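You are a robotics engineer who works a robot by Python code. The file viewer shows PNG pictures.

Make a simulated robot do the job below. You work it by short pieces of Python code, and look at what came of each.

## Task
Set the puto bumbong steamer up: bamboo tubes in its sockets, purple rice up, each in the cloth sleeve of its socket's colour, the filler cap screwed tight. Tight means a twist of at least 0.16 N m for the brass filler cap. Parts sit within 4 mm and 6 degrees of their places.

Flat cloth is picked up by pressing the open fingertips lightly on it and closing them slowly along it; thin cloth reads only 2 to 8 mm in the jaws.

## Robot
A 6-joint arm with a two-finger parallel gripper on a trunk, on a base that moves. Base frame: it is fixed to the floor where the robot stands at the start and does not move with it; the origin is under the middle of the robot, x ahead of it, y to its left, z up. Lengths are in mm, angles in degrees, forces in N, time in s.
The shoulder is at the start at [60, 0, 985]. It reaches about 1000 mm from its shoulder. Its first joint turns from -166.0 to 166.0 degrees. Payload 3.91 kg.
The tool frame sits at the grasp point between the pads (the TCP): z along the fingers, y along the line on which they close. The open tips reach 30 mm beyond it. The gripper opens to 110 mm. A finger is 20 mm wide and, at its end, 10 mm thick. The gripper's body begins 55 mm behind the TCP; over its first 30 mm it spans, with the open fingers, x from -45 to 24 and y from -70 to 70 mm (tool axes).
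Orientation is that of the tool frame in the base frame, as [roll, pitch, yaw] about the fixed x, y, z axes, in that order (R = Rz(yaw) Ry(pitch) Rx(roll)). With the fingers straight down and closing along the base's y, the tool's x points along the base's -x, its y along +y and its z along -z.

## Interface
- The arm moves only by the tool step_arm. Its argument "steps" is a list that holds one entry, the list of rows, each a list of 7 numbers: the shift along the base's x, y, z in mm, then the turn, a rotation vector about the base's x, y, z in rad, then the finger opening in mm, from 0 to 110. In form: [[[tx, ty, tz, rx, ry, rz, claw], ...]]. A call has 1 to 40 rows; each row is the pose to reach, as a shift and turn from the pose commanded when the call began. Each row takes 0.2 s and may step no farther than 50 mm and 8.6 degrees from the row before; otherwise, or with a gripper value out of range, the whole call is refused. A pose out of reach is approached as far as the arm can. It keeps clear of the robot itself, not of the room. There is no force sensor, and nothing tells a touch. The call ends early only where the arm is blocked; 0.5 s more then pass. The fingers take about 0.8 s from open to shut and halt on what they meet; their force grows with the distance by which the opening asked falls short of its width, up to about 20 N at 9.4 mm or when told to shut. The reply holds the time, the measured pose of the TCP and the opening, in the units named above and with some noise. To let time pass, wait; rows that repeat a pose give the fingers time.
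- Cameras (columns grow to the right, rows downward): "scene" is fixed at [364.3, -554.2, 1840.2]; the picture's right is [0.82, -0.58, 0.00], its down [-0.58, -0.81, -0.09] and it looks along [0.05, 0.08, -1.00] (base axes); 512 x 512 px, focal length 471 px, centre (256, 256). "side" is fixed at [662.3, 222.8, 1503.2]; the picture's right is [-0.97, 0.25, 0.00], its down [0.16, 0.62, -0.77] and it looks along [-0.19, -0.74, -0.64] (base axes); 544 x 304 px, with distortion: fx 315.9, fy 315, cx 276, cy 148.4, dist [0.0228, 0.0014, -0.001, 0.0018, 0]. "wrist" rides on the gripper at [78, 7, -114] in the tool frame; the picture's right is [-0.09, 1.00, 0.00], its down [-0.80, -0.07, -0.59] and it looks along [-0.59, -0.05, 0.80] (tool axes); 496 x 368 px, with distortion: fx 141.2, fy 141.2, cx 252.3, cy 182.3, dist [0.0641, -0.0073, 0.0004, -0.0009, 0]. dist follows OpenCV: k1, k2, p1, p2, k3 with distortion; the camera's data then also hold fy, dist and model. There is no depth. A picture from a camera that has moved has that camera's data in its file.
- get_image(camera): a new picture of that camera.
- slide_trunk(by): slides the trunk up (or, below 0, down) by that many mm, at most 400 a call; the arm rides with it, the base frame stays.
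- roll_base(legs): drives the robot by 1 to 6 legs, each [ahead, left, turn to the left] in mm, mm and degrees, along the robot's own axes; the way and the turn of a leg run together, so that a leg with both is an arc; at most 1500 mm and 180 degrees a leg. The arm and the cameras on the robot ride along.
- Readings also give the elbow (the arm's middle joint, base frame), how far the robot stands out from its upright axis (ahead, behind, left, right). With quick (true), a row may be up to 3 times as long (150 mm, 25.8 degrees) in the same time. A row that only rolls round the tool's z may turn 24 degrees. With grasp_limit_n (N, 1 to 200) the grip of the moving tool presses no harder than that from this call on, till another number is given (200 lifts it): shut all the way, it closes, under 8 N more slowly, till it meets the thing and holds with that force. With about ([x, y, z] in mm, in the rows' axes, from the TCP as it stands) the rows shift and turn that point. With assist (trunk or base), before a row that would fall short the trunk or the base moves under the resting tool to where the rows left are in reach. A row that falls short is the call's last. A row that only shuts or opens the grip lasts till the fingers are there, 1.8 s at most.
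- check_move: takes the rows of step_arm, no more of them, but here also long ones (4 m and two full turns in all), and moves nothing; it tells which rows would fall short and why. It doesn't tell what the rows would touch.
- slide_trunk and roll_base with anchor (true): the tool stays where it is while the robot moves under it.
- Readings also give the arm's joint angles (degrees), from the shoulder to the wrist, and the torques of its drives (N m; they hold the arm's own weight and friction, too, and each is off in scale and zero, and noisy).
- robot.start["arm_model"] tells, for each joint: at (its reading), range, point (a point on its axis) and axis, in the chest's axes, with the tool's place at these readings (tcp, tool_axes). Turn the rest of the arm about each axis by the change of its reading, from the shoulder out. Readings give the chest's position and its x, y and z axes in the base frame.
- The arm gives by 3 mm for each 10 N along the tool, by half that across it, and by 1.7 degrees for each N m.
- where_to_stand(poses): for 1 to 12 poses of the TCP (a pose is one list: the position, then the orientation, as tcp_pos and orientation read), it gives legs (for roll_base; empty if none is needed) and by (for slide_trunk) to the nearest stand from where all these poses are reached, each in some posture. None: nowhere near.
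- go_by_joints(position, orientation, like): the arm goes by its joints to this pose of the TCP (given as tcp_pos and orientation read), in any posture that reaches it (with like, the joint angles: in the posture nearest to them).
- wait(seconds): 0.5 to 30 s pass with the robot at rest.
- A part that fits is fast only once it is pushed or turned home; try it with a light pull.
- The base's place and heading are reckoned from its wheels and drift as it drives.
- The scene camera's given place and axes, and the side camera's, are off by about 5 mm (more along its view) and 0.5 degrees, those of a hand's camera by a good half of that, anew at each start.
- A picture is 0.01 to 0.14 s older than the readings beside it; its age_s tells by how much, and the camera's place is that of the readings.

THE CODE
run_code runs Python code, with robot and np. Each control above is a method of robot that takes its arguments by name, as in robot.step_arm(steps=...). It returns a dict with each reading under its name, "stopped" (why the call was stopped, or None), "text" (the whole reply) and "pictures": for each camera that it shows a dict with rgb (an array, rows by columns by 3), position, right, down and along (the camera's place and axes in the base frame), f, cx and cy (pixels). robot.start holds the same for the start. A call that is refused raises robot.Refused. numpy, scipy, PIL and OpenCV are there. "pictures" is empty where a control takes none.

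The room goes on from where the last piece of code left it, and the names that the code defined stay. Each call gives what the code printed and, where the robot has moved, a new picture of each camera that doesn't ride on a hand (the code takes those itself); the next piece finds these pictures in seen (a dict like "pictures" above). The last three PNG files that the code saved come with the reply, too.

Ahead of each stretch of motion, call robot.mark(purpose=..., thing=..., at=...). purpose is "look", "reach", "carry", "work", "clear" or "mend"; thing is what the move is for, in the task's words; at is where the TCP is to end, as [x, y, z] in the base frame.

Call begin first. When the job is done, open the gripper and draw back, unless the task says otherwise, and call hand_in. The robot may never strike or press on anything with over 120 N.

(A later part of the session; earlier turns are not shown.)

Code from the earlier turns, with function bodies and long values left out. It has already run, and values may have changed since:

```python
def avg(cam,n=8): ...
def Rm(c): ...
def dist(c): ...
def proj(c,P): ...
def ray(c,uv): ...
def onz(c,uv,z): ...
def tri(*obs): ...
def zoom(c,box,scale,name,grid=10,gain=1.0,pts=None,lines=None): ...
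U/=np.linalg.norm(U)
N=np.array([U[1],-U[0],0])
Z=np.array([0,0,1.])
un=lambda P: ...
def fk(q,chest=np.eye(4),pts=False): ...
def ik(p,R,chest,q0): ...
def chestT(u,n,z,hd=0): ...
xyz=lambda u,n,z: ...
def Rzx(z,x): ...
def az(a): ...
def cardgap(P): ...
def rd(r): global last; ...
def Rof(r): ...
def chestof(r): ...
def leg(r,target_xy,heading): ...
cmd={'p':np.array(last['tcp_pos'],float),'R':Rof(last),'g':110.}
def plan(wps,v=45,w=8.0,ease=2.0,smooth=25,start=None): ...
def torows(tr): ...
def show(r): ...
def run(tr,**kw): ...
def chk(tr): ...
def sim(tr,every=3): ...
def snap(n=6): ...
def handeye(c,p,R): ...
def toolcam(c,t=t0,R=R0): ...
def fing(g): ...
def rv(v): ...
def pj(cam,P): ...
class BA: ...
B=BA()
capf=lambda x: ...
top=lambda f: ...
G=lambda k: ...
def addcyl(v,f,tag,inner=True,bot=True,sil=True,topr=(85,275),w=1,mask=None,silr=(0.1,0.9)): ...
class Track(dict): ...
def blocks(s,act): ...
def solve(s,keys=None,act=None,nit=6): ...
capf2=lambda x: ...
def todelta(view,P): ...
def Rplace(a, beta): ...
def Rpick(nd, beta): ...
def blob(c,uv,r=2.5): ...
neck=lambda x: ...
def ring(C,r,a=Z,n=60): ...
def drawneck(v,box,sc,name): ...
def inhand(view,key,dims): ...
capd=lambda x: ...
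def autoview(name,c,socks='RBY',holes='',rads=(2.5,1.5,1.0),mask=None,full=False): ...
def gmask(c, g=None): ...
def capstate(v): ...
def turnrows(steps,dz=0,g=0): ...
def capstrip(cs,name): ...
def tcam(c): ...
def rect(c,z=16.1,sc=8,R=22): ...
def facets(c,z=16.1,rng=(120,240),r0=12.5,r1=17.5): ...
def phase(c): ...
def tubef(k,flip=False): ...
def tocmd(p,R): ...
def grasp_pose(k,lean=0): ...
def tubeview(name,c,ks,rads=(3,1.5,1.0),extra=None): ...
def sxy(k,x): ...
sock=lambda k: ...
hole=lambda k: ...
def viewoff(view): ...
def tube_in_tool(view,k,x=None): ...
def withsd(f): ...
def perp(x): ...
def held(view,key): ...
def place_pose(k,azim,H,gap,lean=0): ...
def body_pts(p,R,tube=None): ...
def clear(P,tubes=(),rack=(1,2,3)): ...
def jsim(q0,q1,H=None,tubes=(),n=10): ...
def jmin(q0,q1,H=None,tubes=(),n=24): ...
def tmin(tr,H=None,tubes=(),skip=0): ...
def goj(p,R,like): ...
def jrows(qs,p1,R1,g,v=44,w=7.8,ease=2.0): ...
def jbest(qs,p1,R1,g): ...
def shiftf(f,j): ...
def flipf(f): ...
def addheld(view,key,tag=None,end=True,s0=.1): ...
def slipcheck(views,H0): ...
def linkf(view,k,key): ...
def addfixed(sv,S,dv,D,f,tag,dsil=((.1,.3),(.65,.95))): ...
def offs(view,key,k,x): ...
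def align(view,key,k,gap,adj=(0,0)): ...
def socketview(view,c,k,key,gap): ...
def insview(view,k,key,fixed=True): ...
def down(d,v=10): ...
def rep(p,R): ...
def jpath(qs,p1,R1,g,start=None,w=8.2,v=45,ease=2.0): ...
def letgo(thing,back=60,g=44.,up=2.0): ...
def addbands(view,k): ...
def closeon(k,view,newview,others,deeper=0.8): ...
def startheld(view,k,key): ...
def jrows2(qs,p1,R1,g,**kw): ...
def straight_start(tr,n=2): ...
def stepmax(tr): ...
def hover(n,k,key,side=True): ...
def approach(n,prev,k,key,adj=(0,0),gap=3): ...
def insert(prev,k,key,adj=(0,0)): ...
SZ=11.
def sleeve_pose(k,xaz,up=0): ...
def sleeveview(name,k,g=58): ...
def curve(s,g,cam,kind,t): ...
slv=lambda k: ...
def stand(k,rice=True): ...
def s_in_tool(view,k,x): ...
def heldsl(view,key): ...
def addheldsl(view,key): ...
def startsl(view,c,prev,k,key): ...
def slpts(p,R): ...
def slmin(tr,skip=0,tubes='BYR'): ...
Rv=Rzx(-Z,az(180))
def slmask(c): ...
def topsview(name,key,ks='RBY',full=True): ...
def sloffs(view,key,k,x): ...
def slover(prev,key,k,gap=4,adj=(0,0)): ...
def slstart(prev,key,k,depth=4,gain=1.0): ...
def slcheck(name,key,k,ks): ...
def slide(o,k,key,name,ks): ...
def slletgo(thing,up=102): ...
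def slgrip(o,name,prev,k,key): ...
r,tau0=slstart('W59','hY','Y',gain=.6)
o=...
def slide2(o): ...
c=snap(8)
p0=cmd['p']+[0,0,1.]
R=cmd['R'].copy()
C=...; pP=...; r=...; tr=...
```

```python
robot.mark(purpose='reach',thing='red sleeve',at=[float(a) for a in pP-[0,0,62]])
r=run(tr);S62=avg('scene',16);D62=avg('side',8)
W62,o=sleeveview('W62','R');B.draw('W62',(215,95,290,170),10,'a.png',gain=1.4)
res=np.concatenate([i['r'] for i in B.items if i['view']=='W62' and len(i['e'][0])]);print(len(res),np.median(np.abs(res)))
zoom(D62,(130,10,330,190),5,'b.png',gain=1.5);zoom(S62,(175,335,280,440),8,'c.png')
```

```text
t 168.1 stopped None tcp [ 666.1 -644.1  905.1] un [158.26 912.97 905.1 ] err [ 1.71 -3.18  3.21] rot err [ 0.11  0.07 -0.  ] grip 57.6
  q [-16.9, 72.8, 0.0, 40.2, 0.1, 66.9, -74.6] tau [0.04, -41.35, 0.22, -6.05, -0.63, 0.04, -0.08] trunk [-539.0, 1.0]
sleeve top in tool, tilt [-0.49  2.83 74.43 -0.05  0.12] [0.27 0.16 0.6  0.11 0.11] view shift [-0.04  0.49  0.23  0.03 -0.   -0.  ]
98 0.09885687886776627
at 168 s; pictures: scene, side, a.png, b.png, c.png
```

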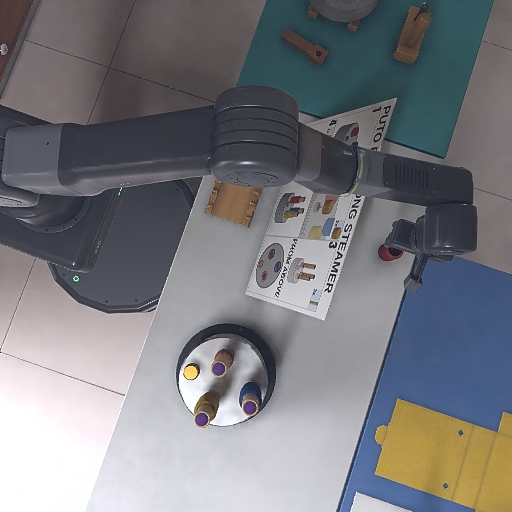

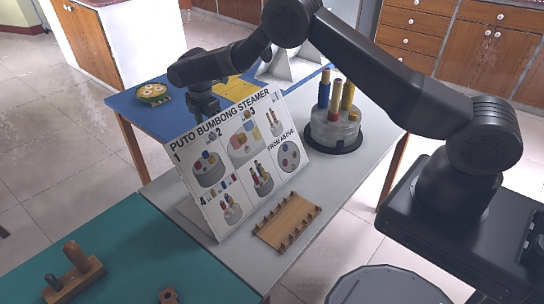

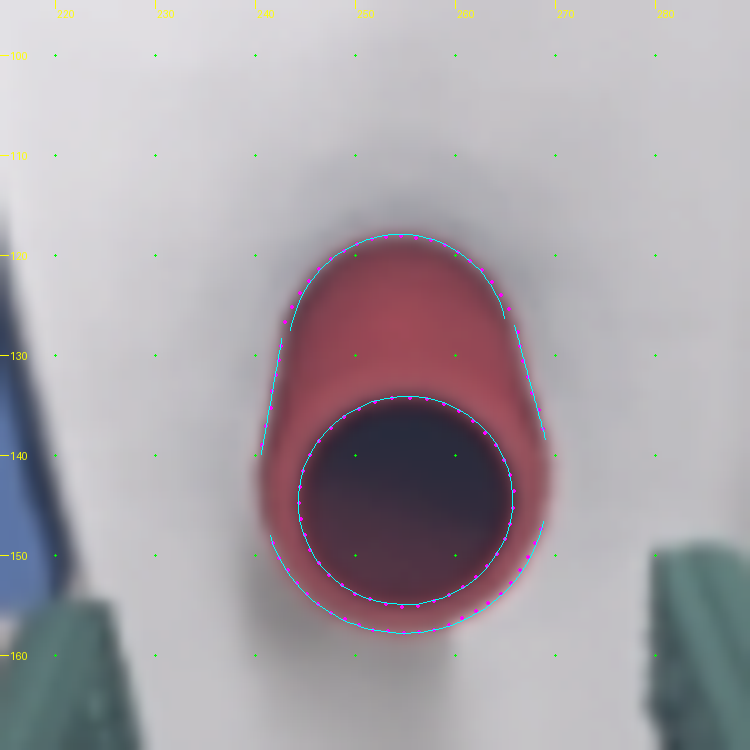

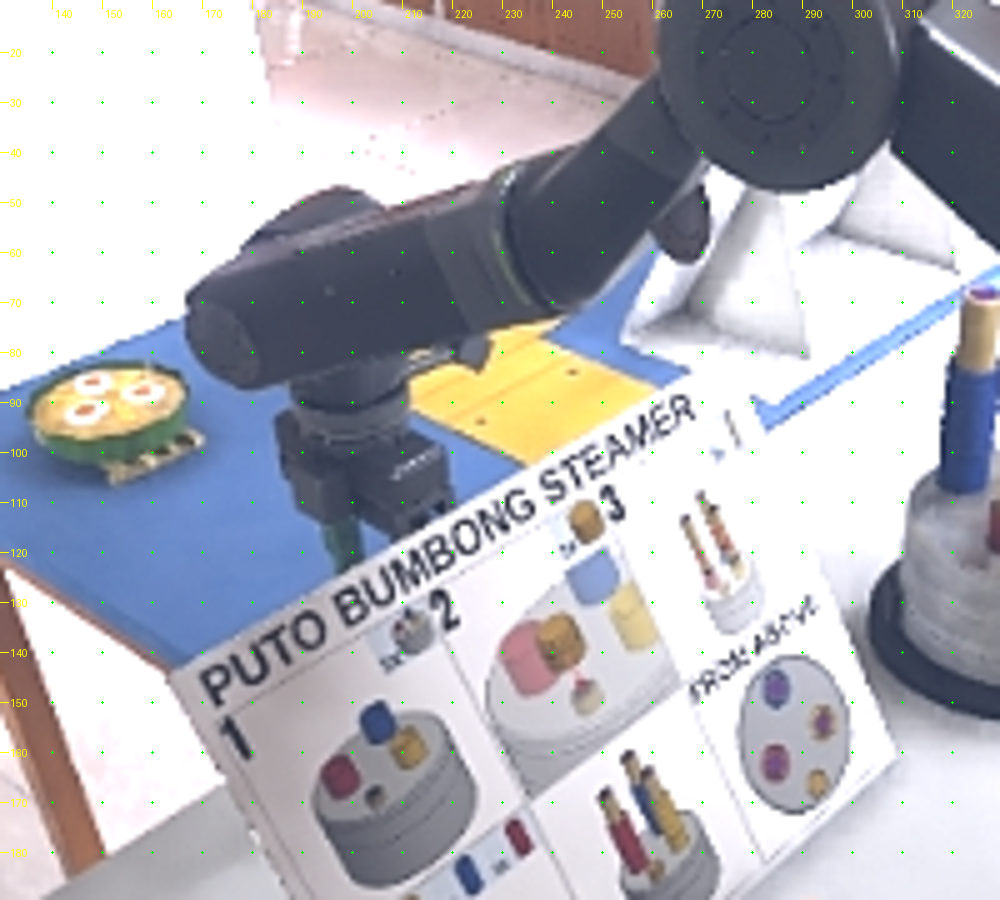

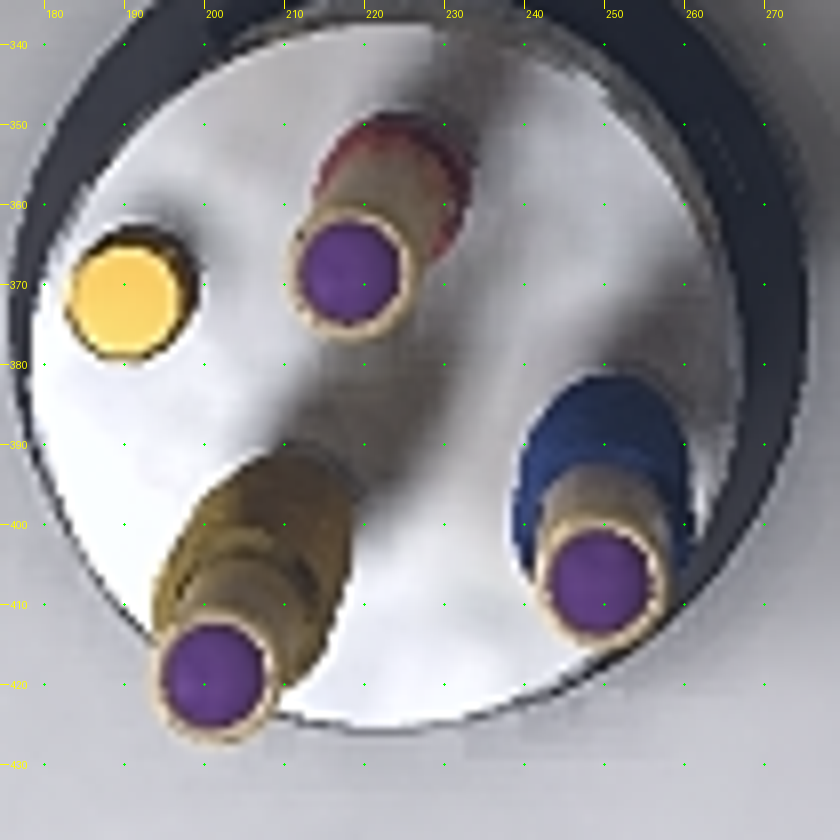

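```python
def forearm(q):
    T,P=fk(q,C,True);ex=P[4]-P[5];ex/=np.linalg.norm(ex);ey=np.cross(ex,Z);ey/=np.linalg.norm(ey);ez=np.cross(ey,ex)
    if ez[2]<0:ez=-ez
    if ey@U<0:ey=-ey
    return P[5],ex,ey,ez
Ro,to=B.odo('B')
def fpts(q,h=42):
    o,ex,ey,ez=forearm(q);L=[]
    for side in(0,1):
        for s in(-1,1):
            L.append([Ro@(o+ex*d+ey*((45-90*min(1,d/190.)) if side==0 else (105-60*max(0,d-40)/150 if d<190 else 45))+ez*s*h)+to for d in np.linspace(0,230,24)])
    return np.array(L)
q=np.array(last['joint angles']);L=fpts(q);B.view('D62',D62,'side');B.view('S62',S62,'scene')
zoom(D62,(150,10,300,150),6,'a.png',gain=1.6,lines=[pj(B.cam('D62'),l) for l in L]+[pj(B.cam('D62'),np.array([B.x['cardTL'],B.x['cardTR']]))])
zoom(S62,(270,90,490,270),4.5,'b.png',gain=1.6,lines=[pj(B.cam('S62'),l) for l in L])
def gap(q):
    L=fpts(q);P=np.r_[tuple(L[0]*(1-t)+L[2]*t for t in np.linspace(0,1,8))];a,b=B.x['cardTL'],B.x['cardTR'];t=np.clip((P-a)@(b-a)/((b-a)@(b-a)),0,1);return np.linalg.norm(P-a-t[:,None]*(b-a),axis=1).min()
for dz in(0,30,60,63.5):
    qq,e=ik(np.array(last['tcp_pos'])-[0,0,dz]-2.8*N,cmd['R'],C,q);print(dz,qq.round(0),gap(qq))
```

```text
0 [-17.  73.   0.  40.  -0.  67. -74.] 85.69267508522533
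30 [-17.  75.   0.  40.  -0.  64. -74.] 61.458687715323244
60 [-17.  78.   0.  39.  -0.  62. -74.] 37.62994501912338
63.5 [-17.  79.   0.  39.  -0.  62. -74.] 34.99729394242558
at 168 s; pictures: a.png, b.png
```

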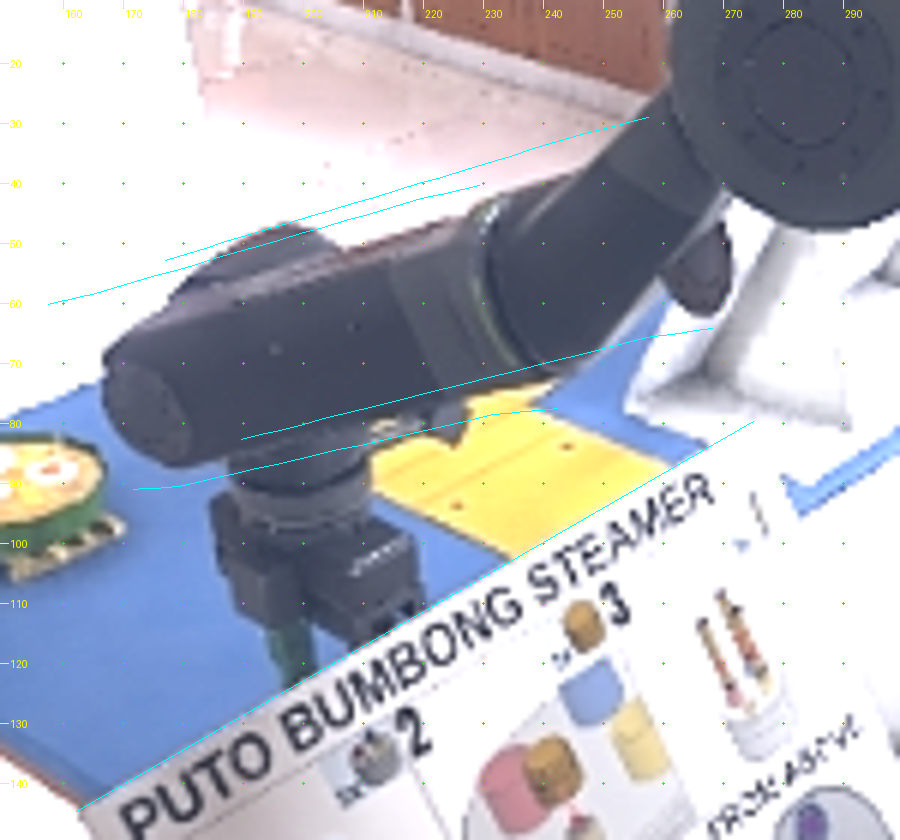

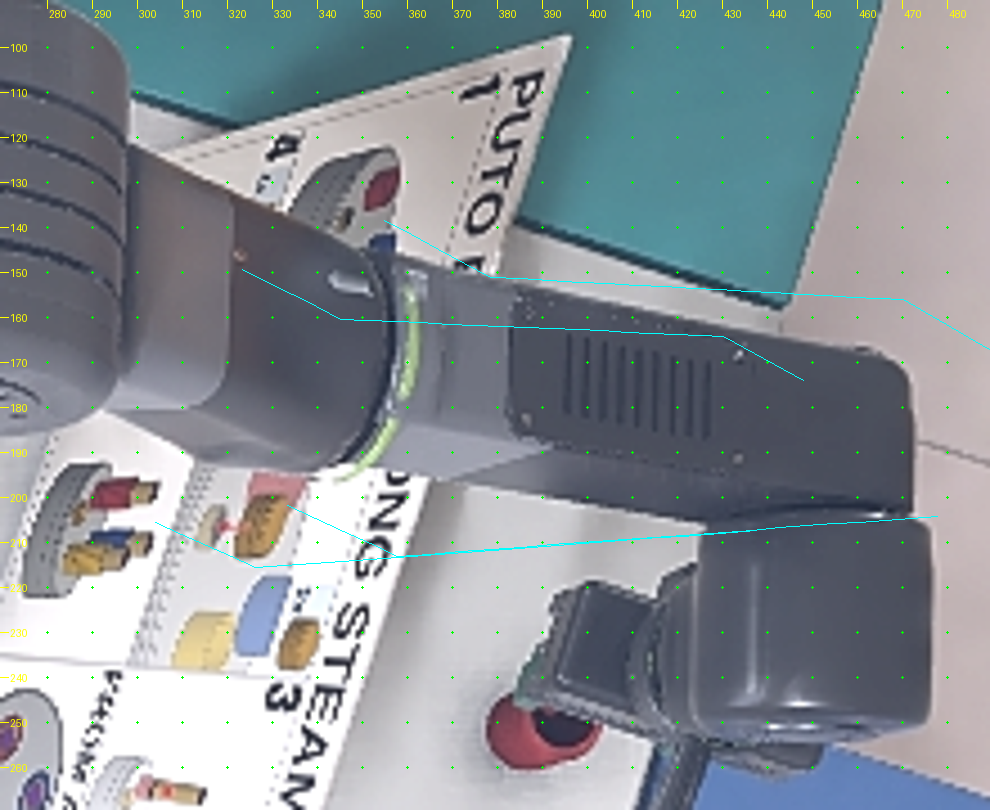

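```python
R=cmd['R'];r=run(plan([(cmd['p']+R@np.array([o[0]*.6,o[1]*.6,o[2]-SZ-.5]),R,58)],v=20,ease=1.5))
W63,o=sleeveview('W63','R');B.draw('W63',(210,105,300,200),9,'a.png',gain=1.4)
```

```text
t 169.6 stopped None tcp [ 663.  -639.7  841.7] un [158.35 907.58 841.7 ] err [-0.66 -0.31  2.75] rot err [ 0.11  0.07 -0.  ] grip 57.6
  q [-17.1, 77.9, 0.0, 40.4, 0.1, 61.6, -74.4] tau [-0.01, -42.53, 0.14, -5.62, -0.62, 0.08, 0.01] trunk [-539.0, 1.0]
sleeve top in tool, tilt [-0.01 -2.   11.88 -0.07  0.1 ] [0.27 0.14 0.48 0.11 0.11] view shift [0.46 0.44 0.34 0.01 0.01 0.  ]
at 170 s; pictures: scene, side, a.png
```

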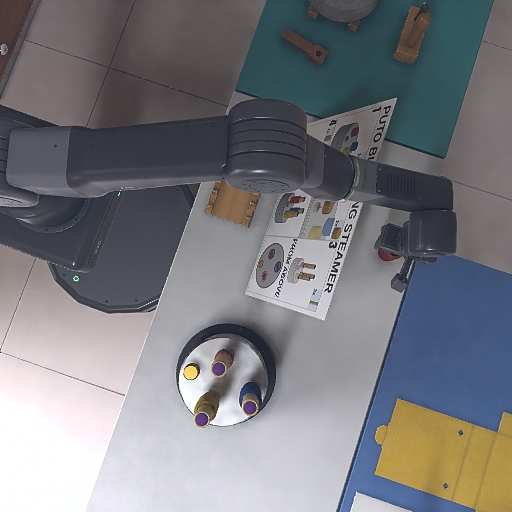

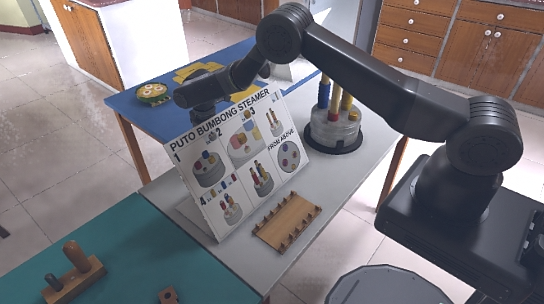

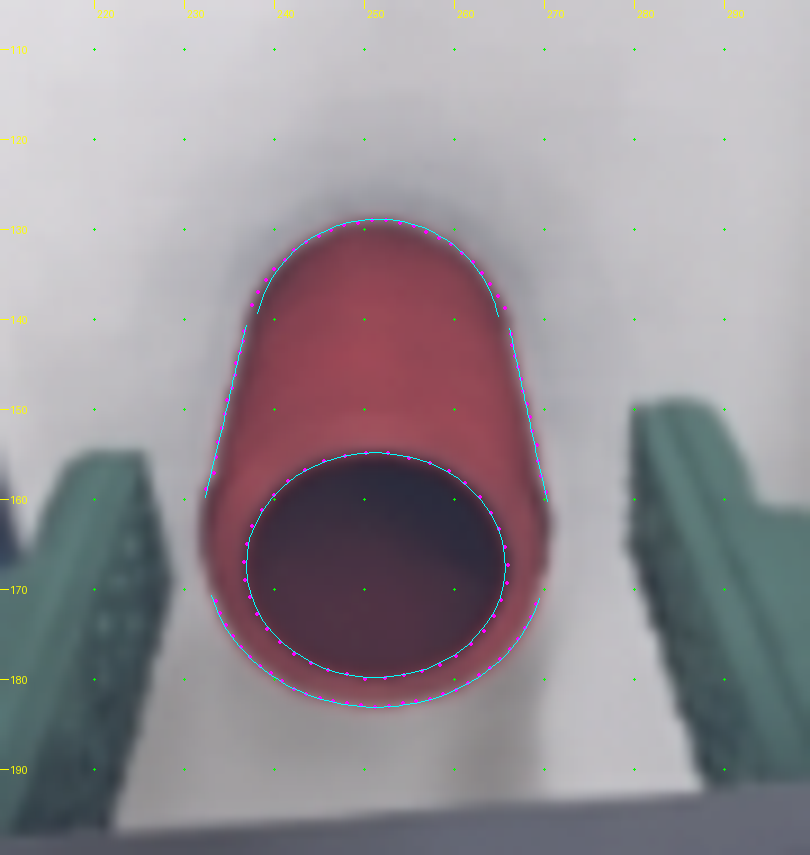

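```python
W64=slgrip(o,'W64','W63','R','hR')
for k in 'BY':B.par('sn'+k,B.x['st'+k],1.0)
stand_old=stand
def stand(k):
    key='stR' if k=='R' else 'sn'+k
    def f(x):
        s=sxy(k,x);Ct=np.r_[s+x[key],x['ttop']];b=np.r_[s,883.];a=(Ct-b)/np.linalg.norm(Ct-b);return Ct,a,x['tube'][0],x['rice'][0],120.
    return f
for k in 'RBY':B.add('S62',stand(k),'in',0,360,tag='st'+k,w=1.5)
B.detect(1.2,only=lambda it:it['view']=='S62');B.solve();B.rep(['stR','stB','snB','stY','snY'])
Rr=Rzx(-Z,-U);offp=np.array([0,-.8,2.2]);Tr=stand('R')(B.x)[0];pV,RV=tocmd(Tr+46*N+[0,0,82+28],Rr)
tr=plan([(cmd['p']+[0,0,70],cmd['R'],0),(tocmd(xyz(140,890,1146),Rr)[0],RV,0),(tocmd(xyz(-70,745,1146),Rr)[0],RV,0),(pV,RV,0)],smooth=26)
m=slmin(tr,3);print(m,[un(p-cmd['p']).round(0) for p,R,g in tr[:3]]);rr=chk(tr)
def dense(tr):
    P=[(cmd['p'],cmd['R'],0)]+list(tr);return [((1-t)*a[0]+t*b[0],b[1],0) for a,b in zip(P[:-1],P[1:]) for t in(.25,.5,.75,1)]
m=slmin(dense(tr),12);print(m)
if 39<last['grip_width']<43 and 'every row' in rr['text'] and min(m['TB'],m['TY'],m['TR'],m['card'])>22:
    robot.mark(purpose='carry',thing='red sleeve',at=[float(a) for a in tocmd(np.r_[Tr[:2],978],Rr)[0]])
    r=run(tr)
    W65=topsview('W65','hR','RYB')
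    print('sleeve mouth from tube top (tool x, y, up), lean',*withsd(lambda x:sloffs('W65','hR','R',x)));B.rep(['hR','ttop','stR','snY','snB','v_W65'])
    B.draw('W65',(180,30,340,200),6,'a.png')
```

```text
t 170.4 stopped None tcp [ 664.  -640.6  844. ] un [158.63 908.9  844.  ] err [-0.36 -0.23  5.05] rot err [ 0.13  0.21 -0.  ] grip 40.3
  q [-17.1, 78.1, 0.0, 39.8, 0.0, 62.1, -74.4] tau [-0.18, -42.33, 0.17, -5.71, -0.64, 0.08, 0.01] trunk [-539.0, 1.0]
hR [-0.25  0.01 11.76 -0.08  0.03] +- [0.28 0.15 0.49 0.19 0.18]
stR [-0.96  0.2 ] +- [0.2  0.22]
stB [-0.04 -0.05] +- [0.25 0.29]
snB [-0.48  0.58] +- [0.29 0.31]
stY [-0.4 -0.2] +- [0.24 0.25]
snY [-0.13  0.55] +- [0.28 0.3 ]
{'card': 39, 'steamer': 148, 'sleeves': 61, 'rack': 282, 'chest': 326, 'TB': 35, 'TY': 67, 'TR': 26} [array([-0., -0., 11.]), array([-0., -0., 44.]), array([-2., -2., 89.])]
17 rows: every row is in reach
{'card': 39, 'steamer': 148, 'sleeves': 28, 'rack': 276, 'chest': 326, 'TB': 35, 'TY': 67, 'TR': 26}
t 174.7 stopped None tcp [ 258.4 -652.3 1131.2] un [-175.88  679.22 1131.2 ] err [-2.52 -3.18  4.67] rot err [0.18 0.12 0.01] grip 40.3
  q [15.2, 32.9, 0.0, 78.2, 0.0, 69.0, -106.6] tau [-0.38, -27.22, 0.29, -5.86, -0.69, -0.08, 0.06] trunk [-539.0, 1.0]
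sleeve mouth from tube top (tool x, y, up), lean [  3.95 -46.12  30.8   -0.34  -0.54] [0.31 0.22 0.76 0.21 0.21]
hR [-0.23  0.02 11.75 -0.12  0.01] +- [0.26 0.14 0.46 0.16 0.15]
ttop [1018.4] +- [0.59]
stR [-0.96  0.24] +- [0.19 0.21]
snY [-0.07  0.51] +- [0.24 0.26]
snB [-0.46  0.54] +- [0.24 0.27]
v_W65 [-0.18 -0.05 -0.12 -0.01  0.01 -0.02] +- [0.3  0.32 0.46 0.11 0.11 0.1 ]
at 175 s; pictures: scene, side, a.png
```

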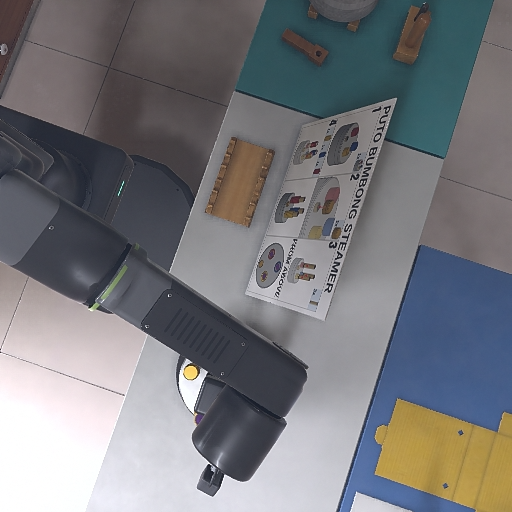

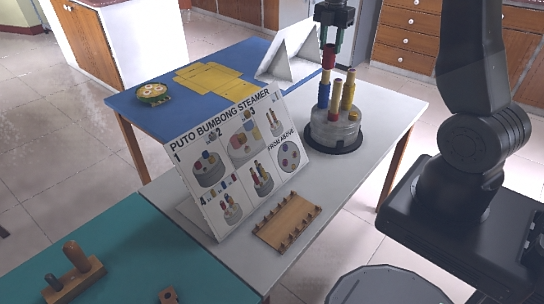

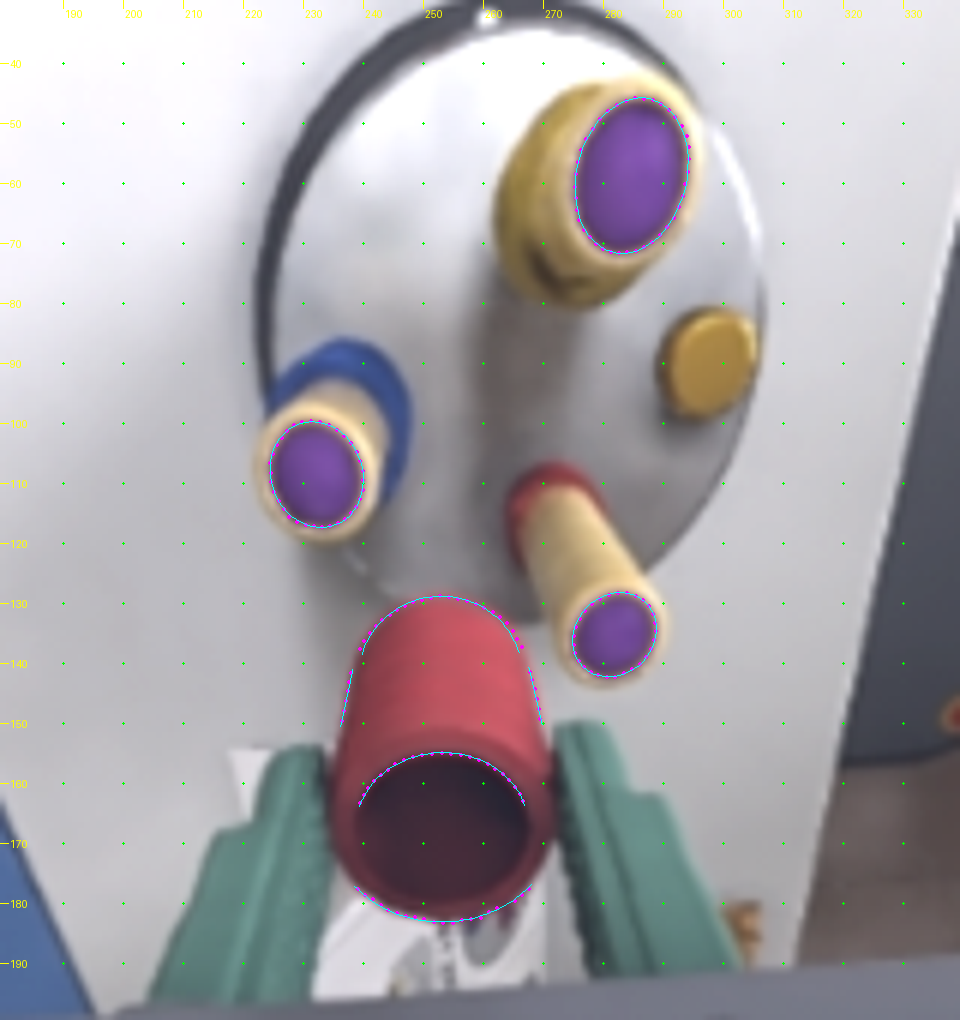

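```python
r=slover('W65','hR','R',gap=4.5,adj=(1.8,0))
W66=topsview('W66','hR','YB')
o,sd=withsd(lambda x:sloffs('W66','hR','R',x));print('sleeve mouth from tube top (tool x, y, up), lean',o,sd);B.rep(['hR','v_W66'])
B.draw('W66',(160,20,320,200),6,'a.png')
```

```text
t 176.2 stopped None tcp [ 234.6 -611.1 1101.7] un [-170.81  631.91 1101.7 ] err [-1.22 -0.74  1.49] rot err [0.18 0.12 0.01] grip 40.3
  q [16.1, 29.9, 0.0, 88.5, 0.0, 61.7, -107.6] tau [-0.54, -23.75, 0.05, -5.41, -0.73, -0.06, 0.06] trunk [-539.0, 1.0]
sleeve mouth from tube top (tool x, y, up), lean [-1.97  1.53  1.63 -0.31 -0.52] [0.29 0.25 0.73 0.2  0.2 ]
hR [-0.28  0.   11.89 -0.12 -0.01] +- [0.24 0.12 0.42 0.15 0.13]
v_W66 [ 0.03 -0.11  0.21 -0.02 -0.01 -0.06] +- [0.3  0.29 0.45 0.11 0.11 0.1 ]
at 176 s; pictures: scene, side, a.png
```

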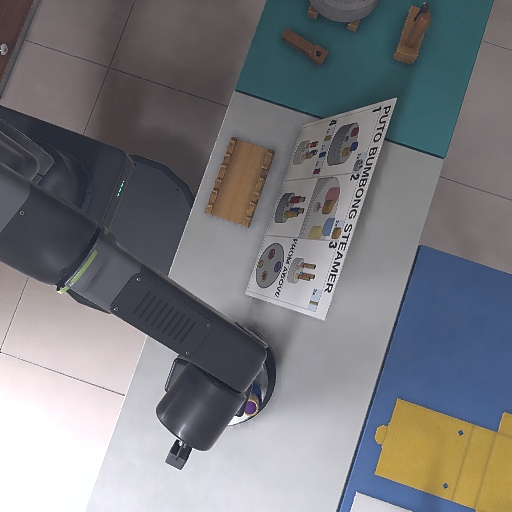

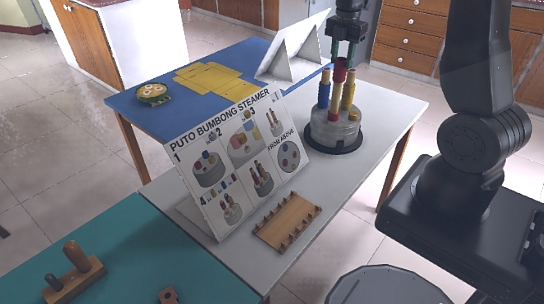

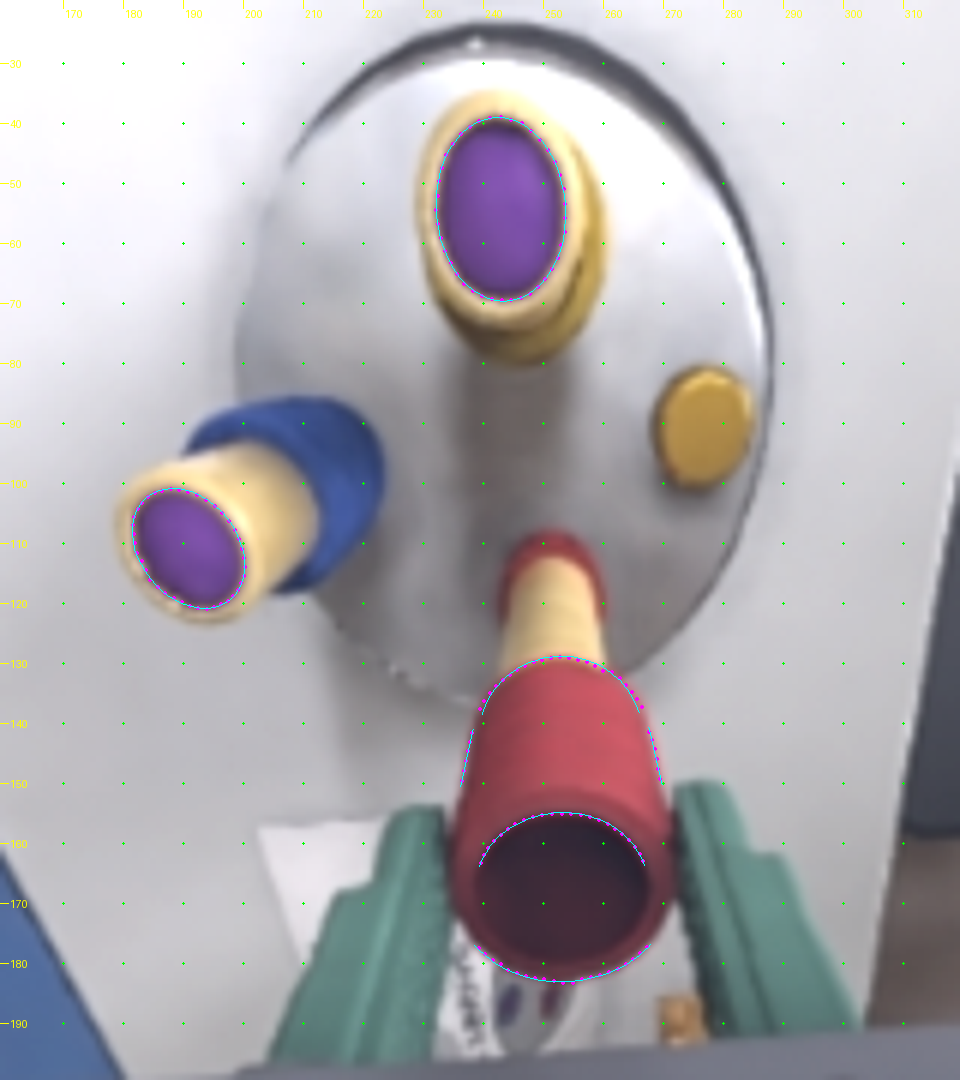

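```python
r,tau0=slstart('W66','hR','R',gain=.55)
W67,o=slcheck('W67','hR','R','YB')
if o[2]<-3.2 and r['joint torques'][3]-tau0[3]<0.8 and abs(o[3])<1.2:
    ok=slide2(o)
    c=snap(8);zoom(c,(130,40,380,200),4.5,'a.png');zoom(avg('side',12),(305,50,375,130),11,'b.png')
    print('sleeve bottom z',last['tcp_pos'][2]-B.x['hR'][2]-B.x['slv'][0])
```

```text
t 177.0 stopped None tcp [ 234.3 -611.8 1096.8] un [-171.46  632.29 1096.8 ] err [-1.13 -0.13  2.22] rot err [0.18 0.12 0.01] grip 40.3
  q [16.3, 30.4, 0.0, 88.5, 0.0, 61.2, -107.8] tau [0.41, -24.58, 0.35, -5.21, -0.66, -0.09, -0.02] trunk [-539.0, 1.0]
W67 mouth from tube top [-0.07  0.39 -3.11 -0.41 -0.59] in-hand change [-0.14 -0.05  0.32 -0.05 -0.05] pose off [-1.49 -0.85  2.82]
at 177 s; pictures: scene, side
```

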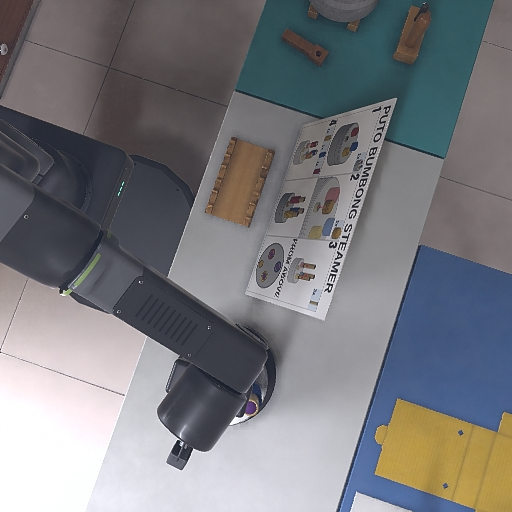

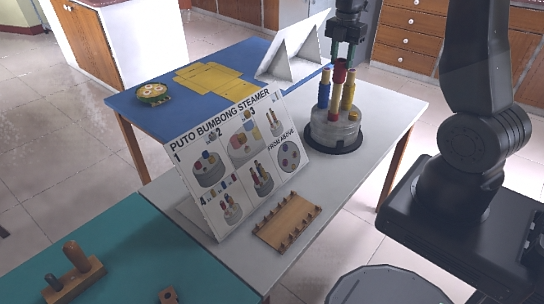

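```python
ok=slide2(o)
c=snap(8);zoom(c,(130,40,380,200),4.5,'a.png');zoom(avg('side',12),(305,50,375,130),11,'b.png')
print('sleeve bottom z',last['tcp_pos'][2]-B.x['hR'][2]-B.x['slv'][0])
```

```text
t 177.9 stopped None tcp [ 234.6 -612.5 1083.6] un [-171.63  633.04 1083.6 ] err [-0.91 -0.65  3.02] rot err [0.18 0.12 0.01] grip 40.3
  q [16.3, 31.6, 0.0, 89.4, 0.0, 59.2, -107.7] tau [0.08, -24.99, 0.14, -5.25, -0.64, -0.03, 0.0] trunk [-539.0, 1.0]
t 180.1 stopped None tcp [ 235.7 -612.2  978.5] un [-170.57  633.44  978.5 ] err [ 0.19 -0.35  3.79] rot err [0.18 0.12 0.01] grip 40.3
  q [16.2, 42.0, 0.0, 93.9, 0.0, 44.2, -107.7] tau [0.12, -23.21, 0.18, -3.26, -0.2, -0.35, -0.03] trunk [-539.0, 1.0]
sleeve bottom z 897.0305263761725
at 180 s; pictures: scene, side, a.png, b.png
```

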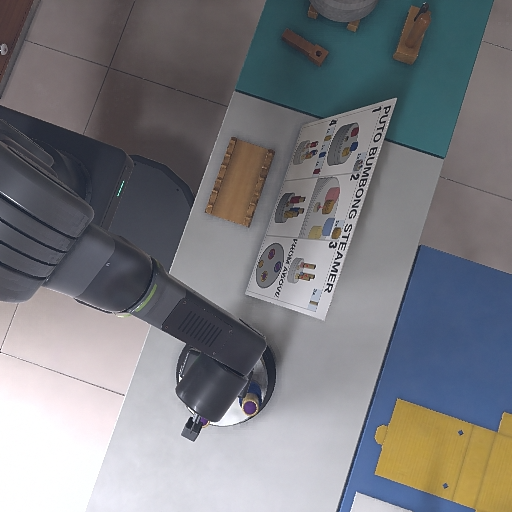

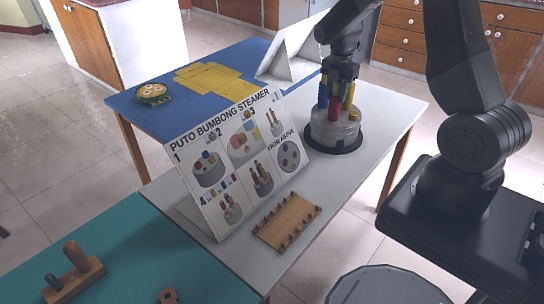

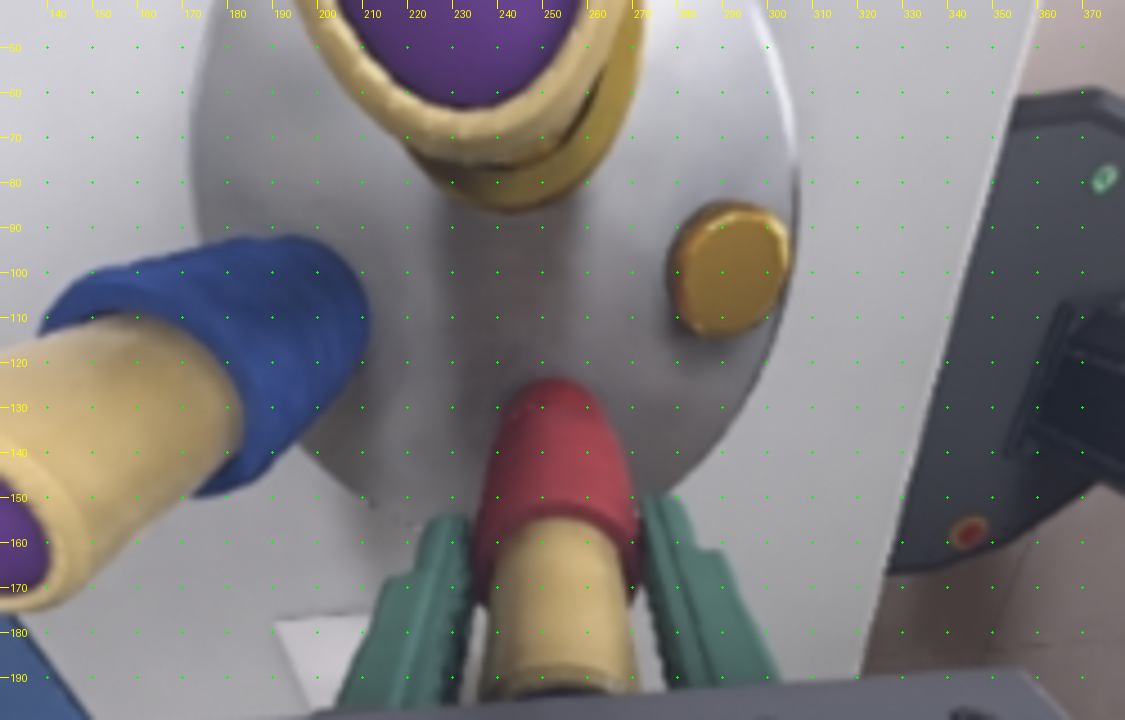

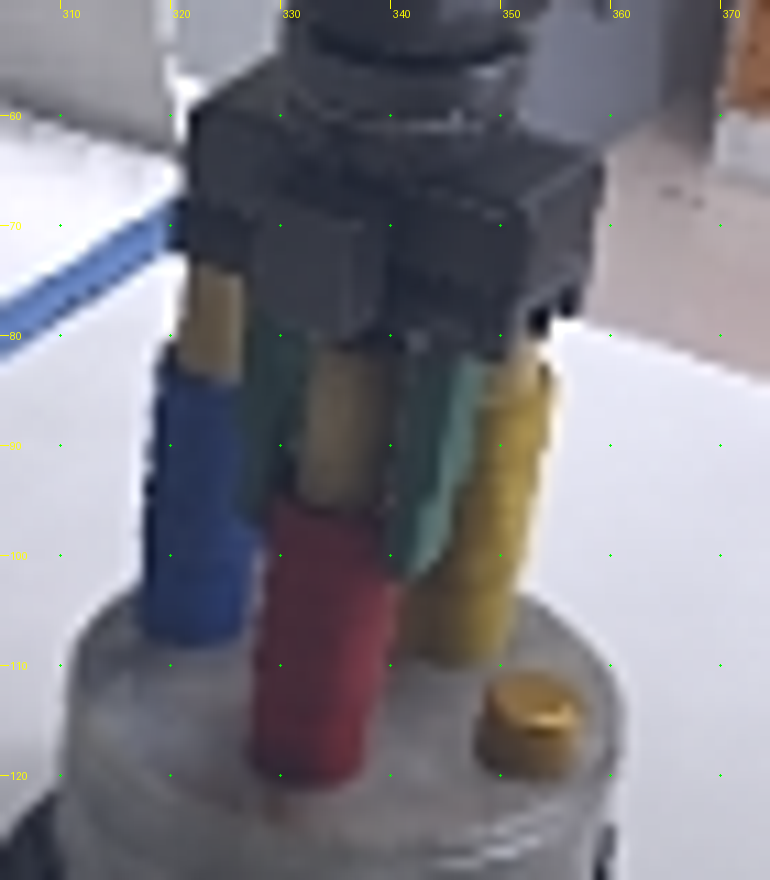

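```python
p0=cmd['p']+[0,0,1.];R=cmd['R'].copy();pe=tocmd(xyz(-50,510,1135),R)[0]
robot.mark(purpose='clear',thing='red sleeve',at=[float(a) for a in pe])
tr=[(p0,R,58.),(p0,R,58.)]+plan([(p0+[0,0,125],R,58),(pe,R,75)],v=38,smooth=20,start=(p0,R,58.))
print([(p-p0).round(0) for p,_,g in tr]);rr=chk(tr)
if 'every row' in rr['text']:
    r=run(tr)
    SF=avg('scene',16);DF=avg('side',16);WF=snap(10);WF['g']=75
    B.view('SF',SF,'scene');B.view('DF',DF,'side');B.view('WF',WF,'wrist','B')
    def fin(view):
        c=B.cam(view);L=[]
        for k in 'RBY':
            s=sxy(k,B.x);L+=[pj(c,ring(np.r_[s,1018.5],11.1)),pj(c,ring(np.r_[s,967],19.6)),pj(c,ring(np.r_[s,897],19.6))]
        L.append(pj(c,ring(np.r_[B.x['neck'][:2]+B.x['shift'][:2],888.5],15.6)));return L
    zoom(SF,(170,320,285,440),8,'a.png',lines=fin('SF'));zoom(DF,(298,55,372,160),10,'b.png',lines=fin('DF'));zoom(WF,(120,0,420,200),4,'c.png',grid=20)
```

```text
[array([0., 0., 0.]), array([0., 0., 0.]), array([ 0., -0.,  9.]), array([ 0., -0., 37.]), array([ 0.,  0., 73.]), array([  0.,   2., 110.]), array([  4.,  30., 130.]), array([  8.,  65., 137.]), array([ 13., 101., 144.]), array([ 17., 137., 151.]), array([ 21., 164., 156.]), array([ 22., 173., 157.])]
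12 rows: every row is in reach
t 183.6 stopped None tcp [ 259.1 -438.9 1135.6] un [ -49.49  507.26 1135.6 ] err [1.53 0.04 2.5 ] rot err [-0.03 -0.27  0.11] grip 74.5
  q [2.2, 7.7, 0.0, 110.8, 0.2, 61.3, -93.8] tau [-0.31, -10.5, -0.13, -5.43, -0.63, -0.05, 0.04] trunk [-539.0, 1.0]
at 184 s; pictures: scene, side, a.png, b.png, c.png
```

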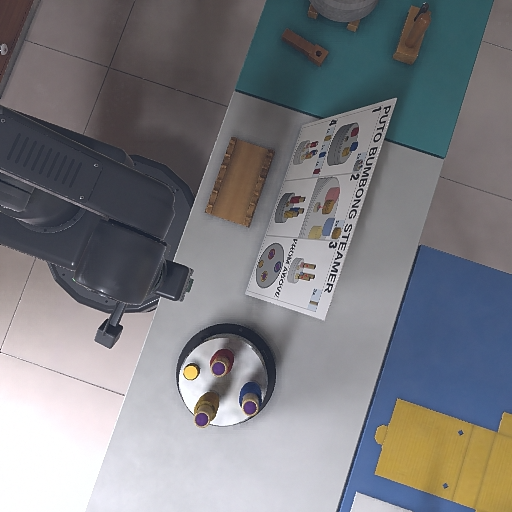

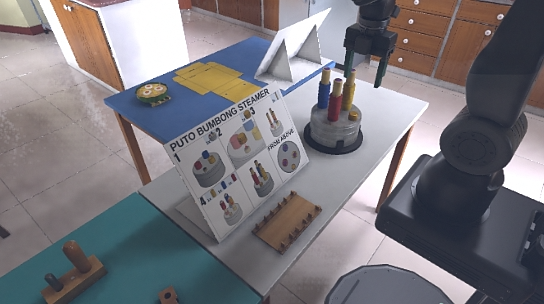

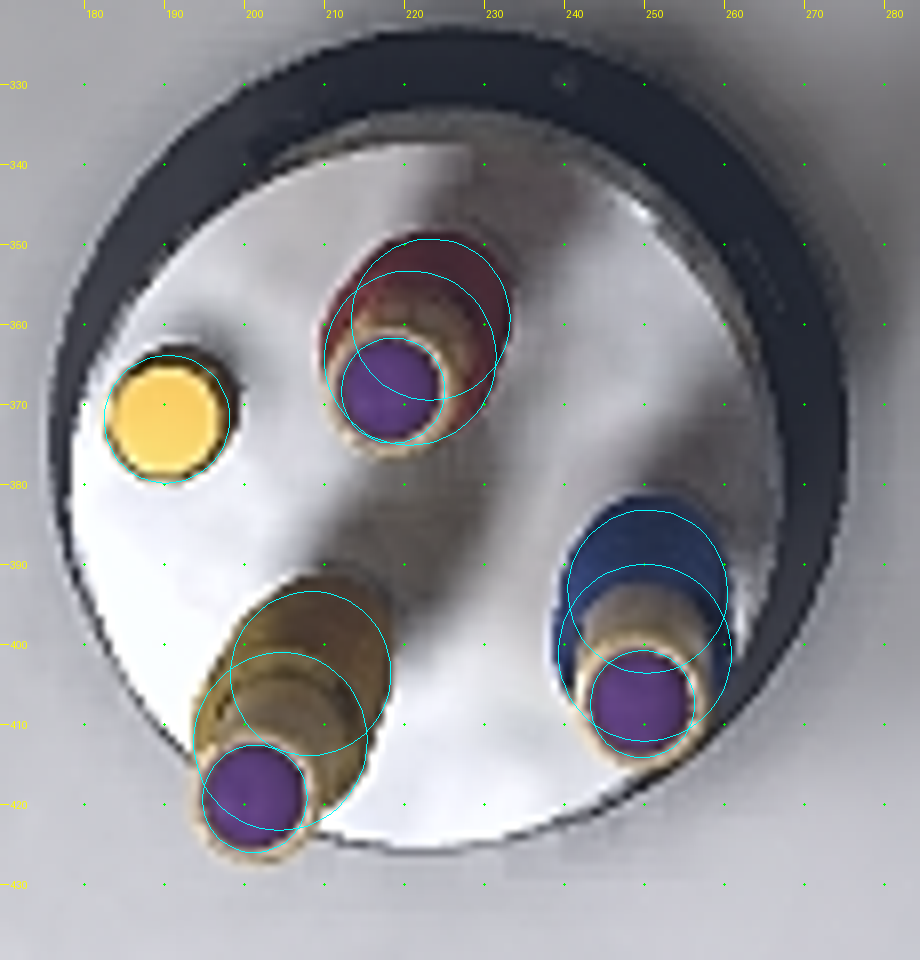

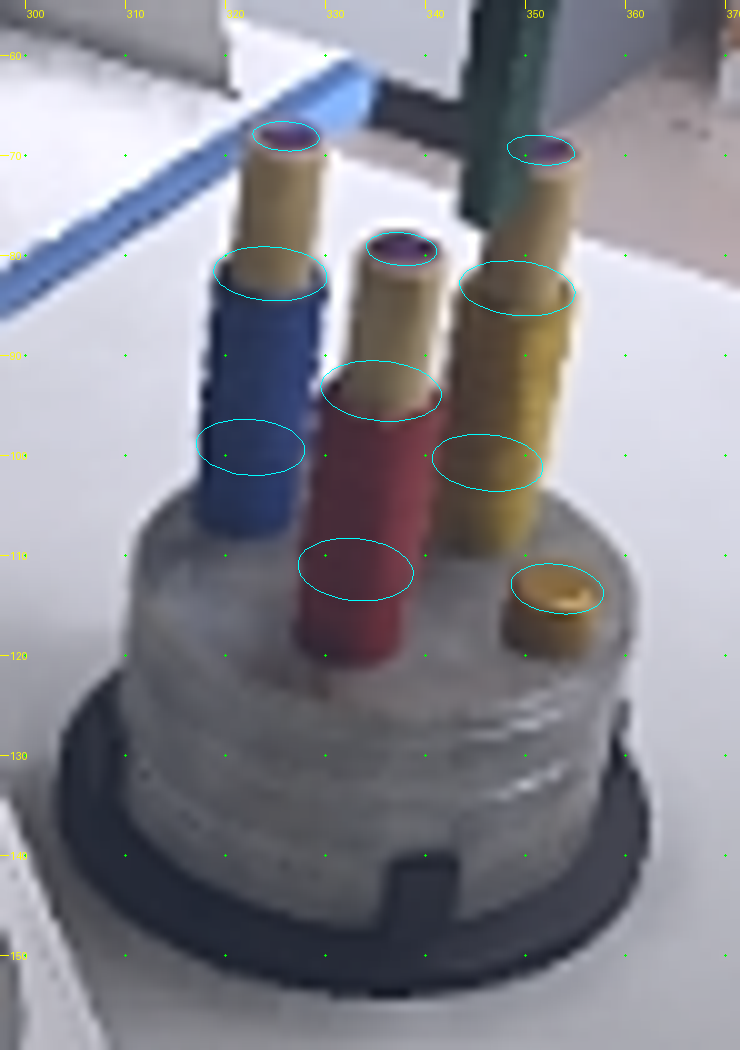

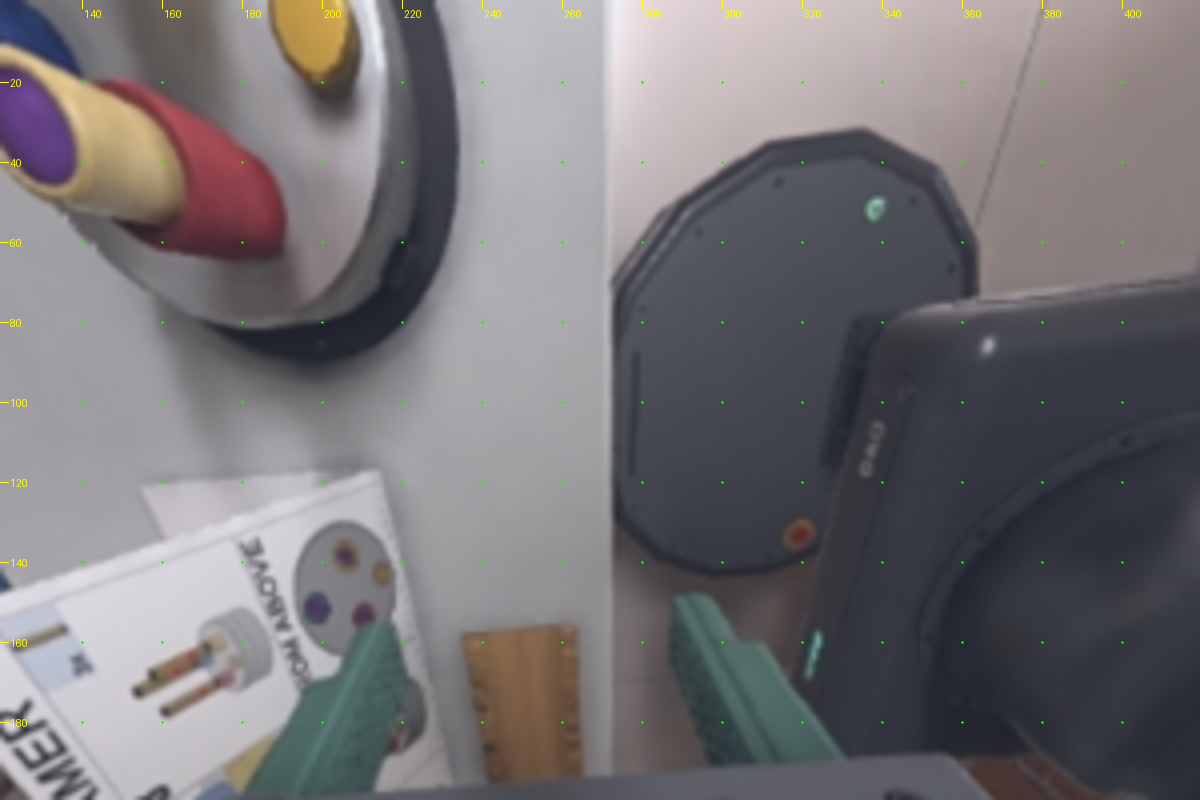

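Request:
hand_in()

```text
Handed in.
```

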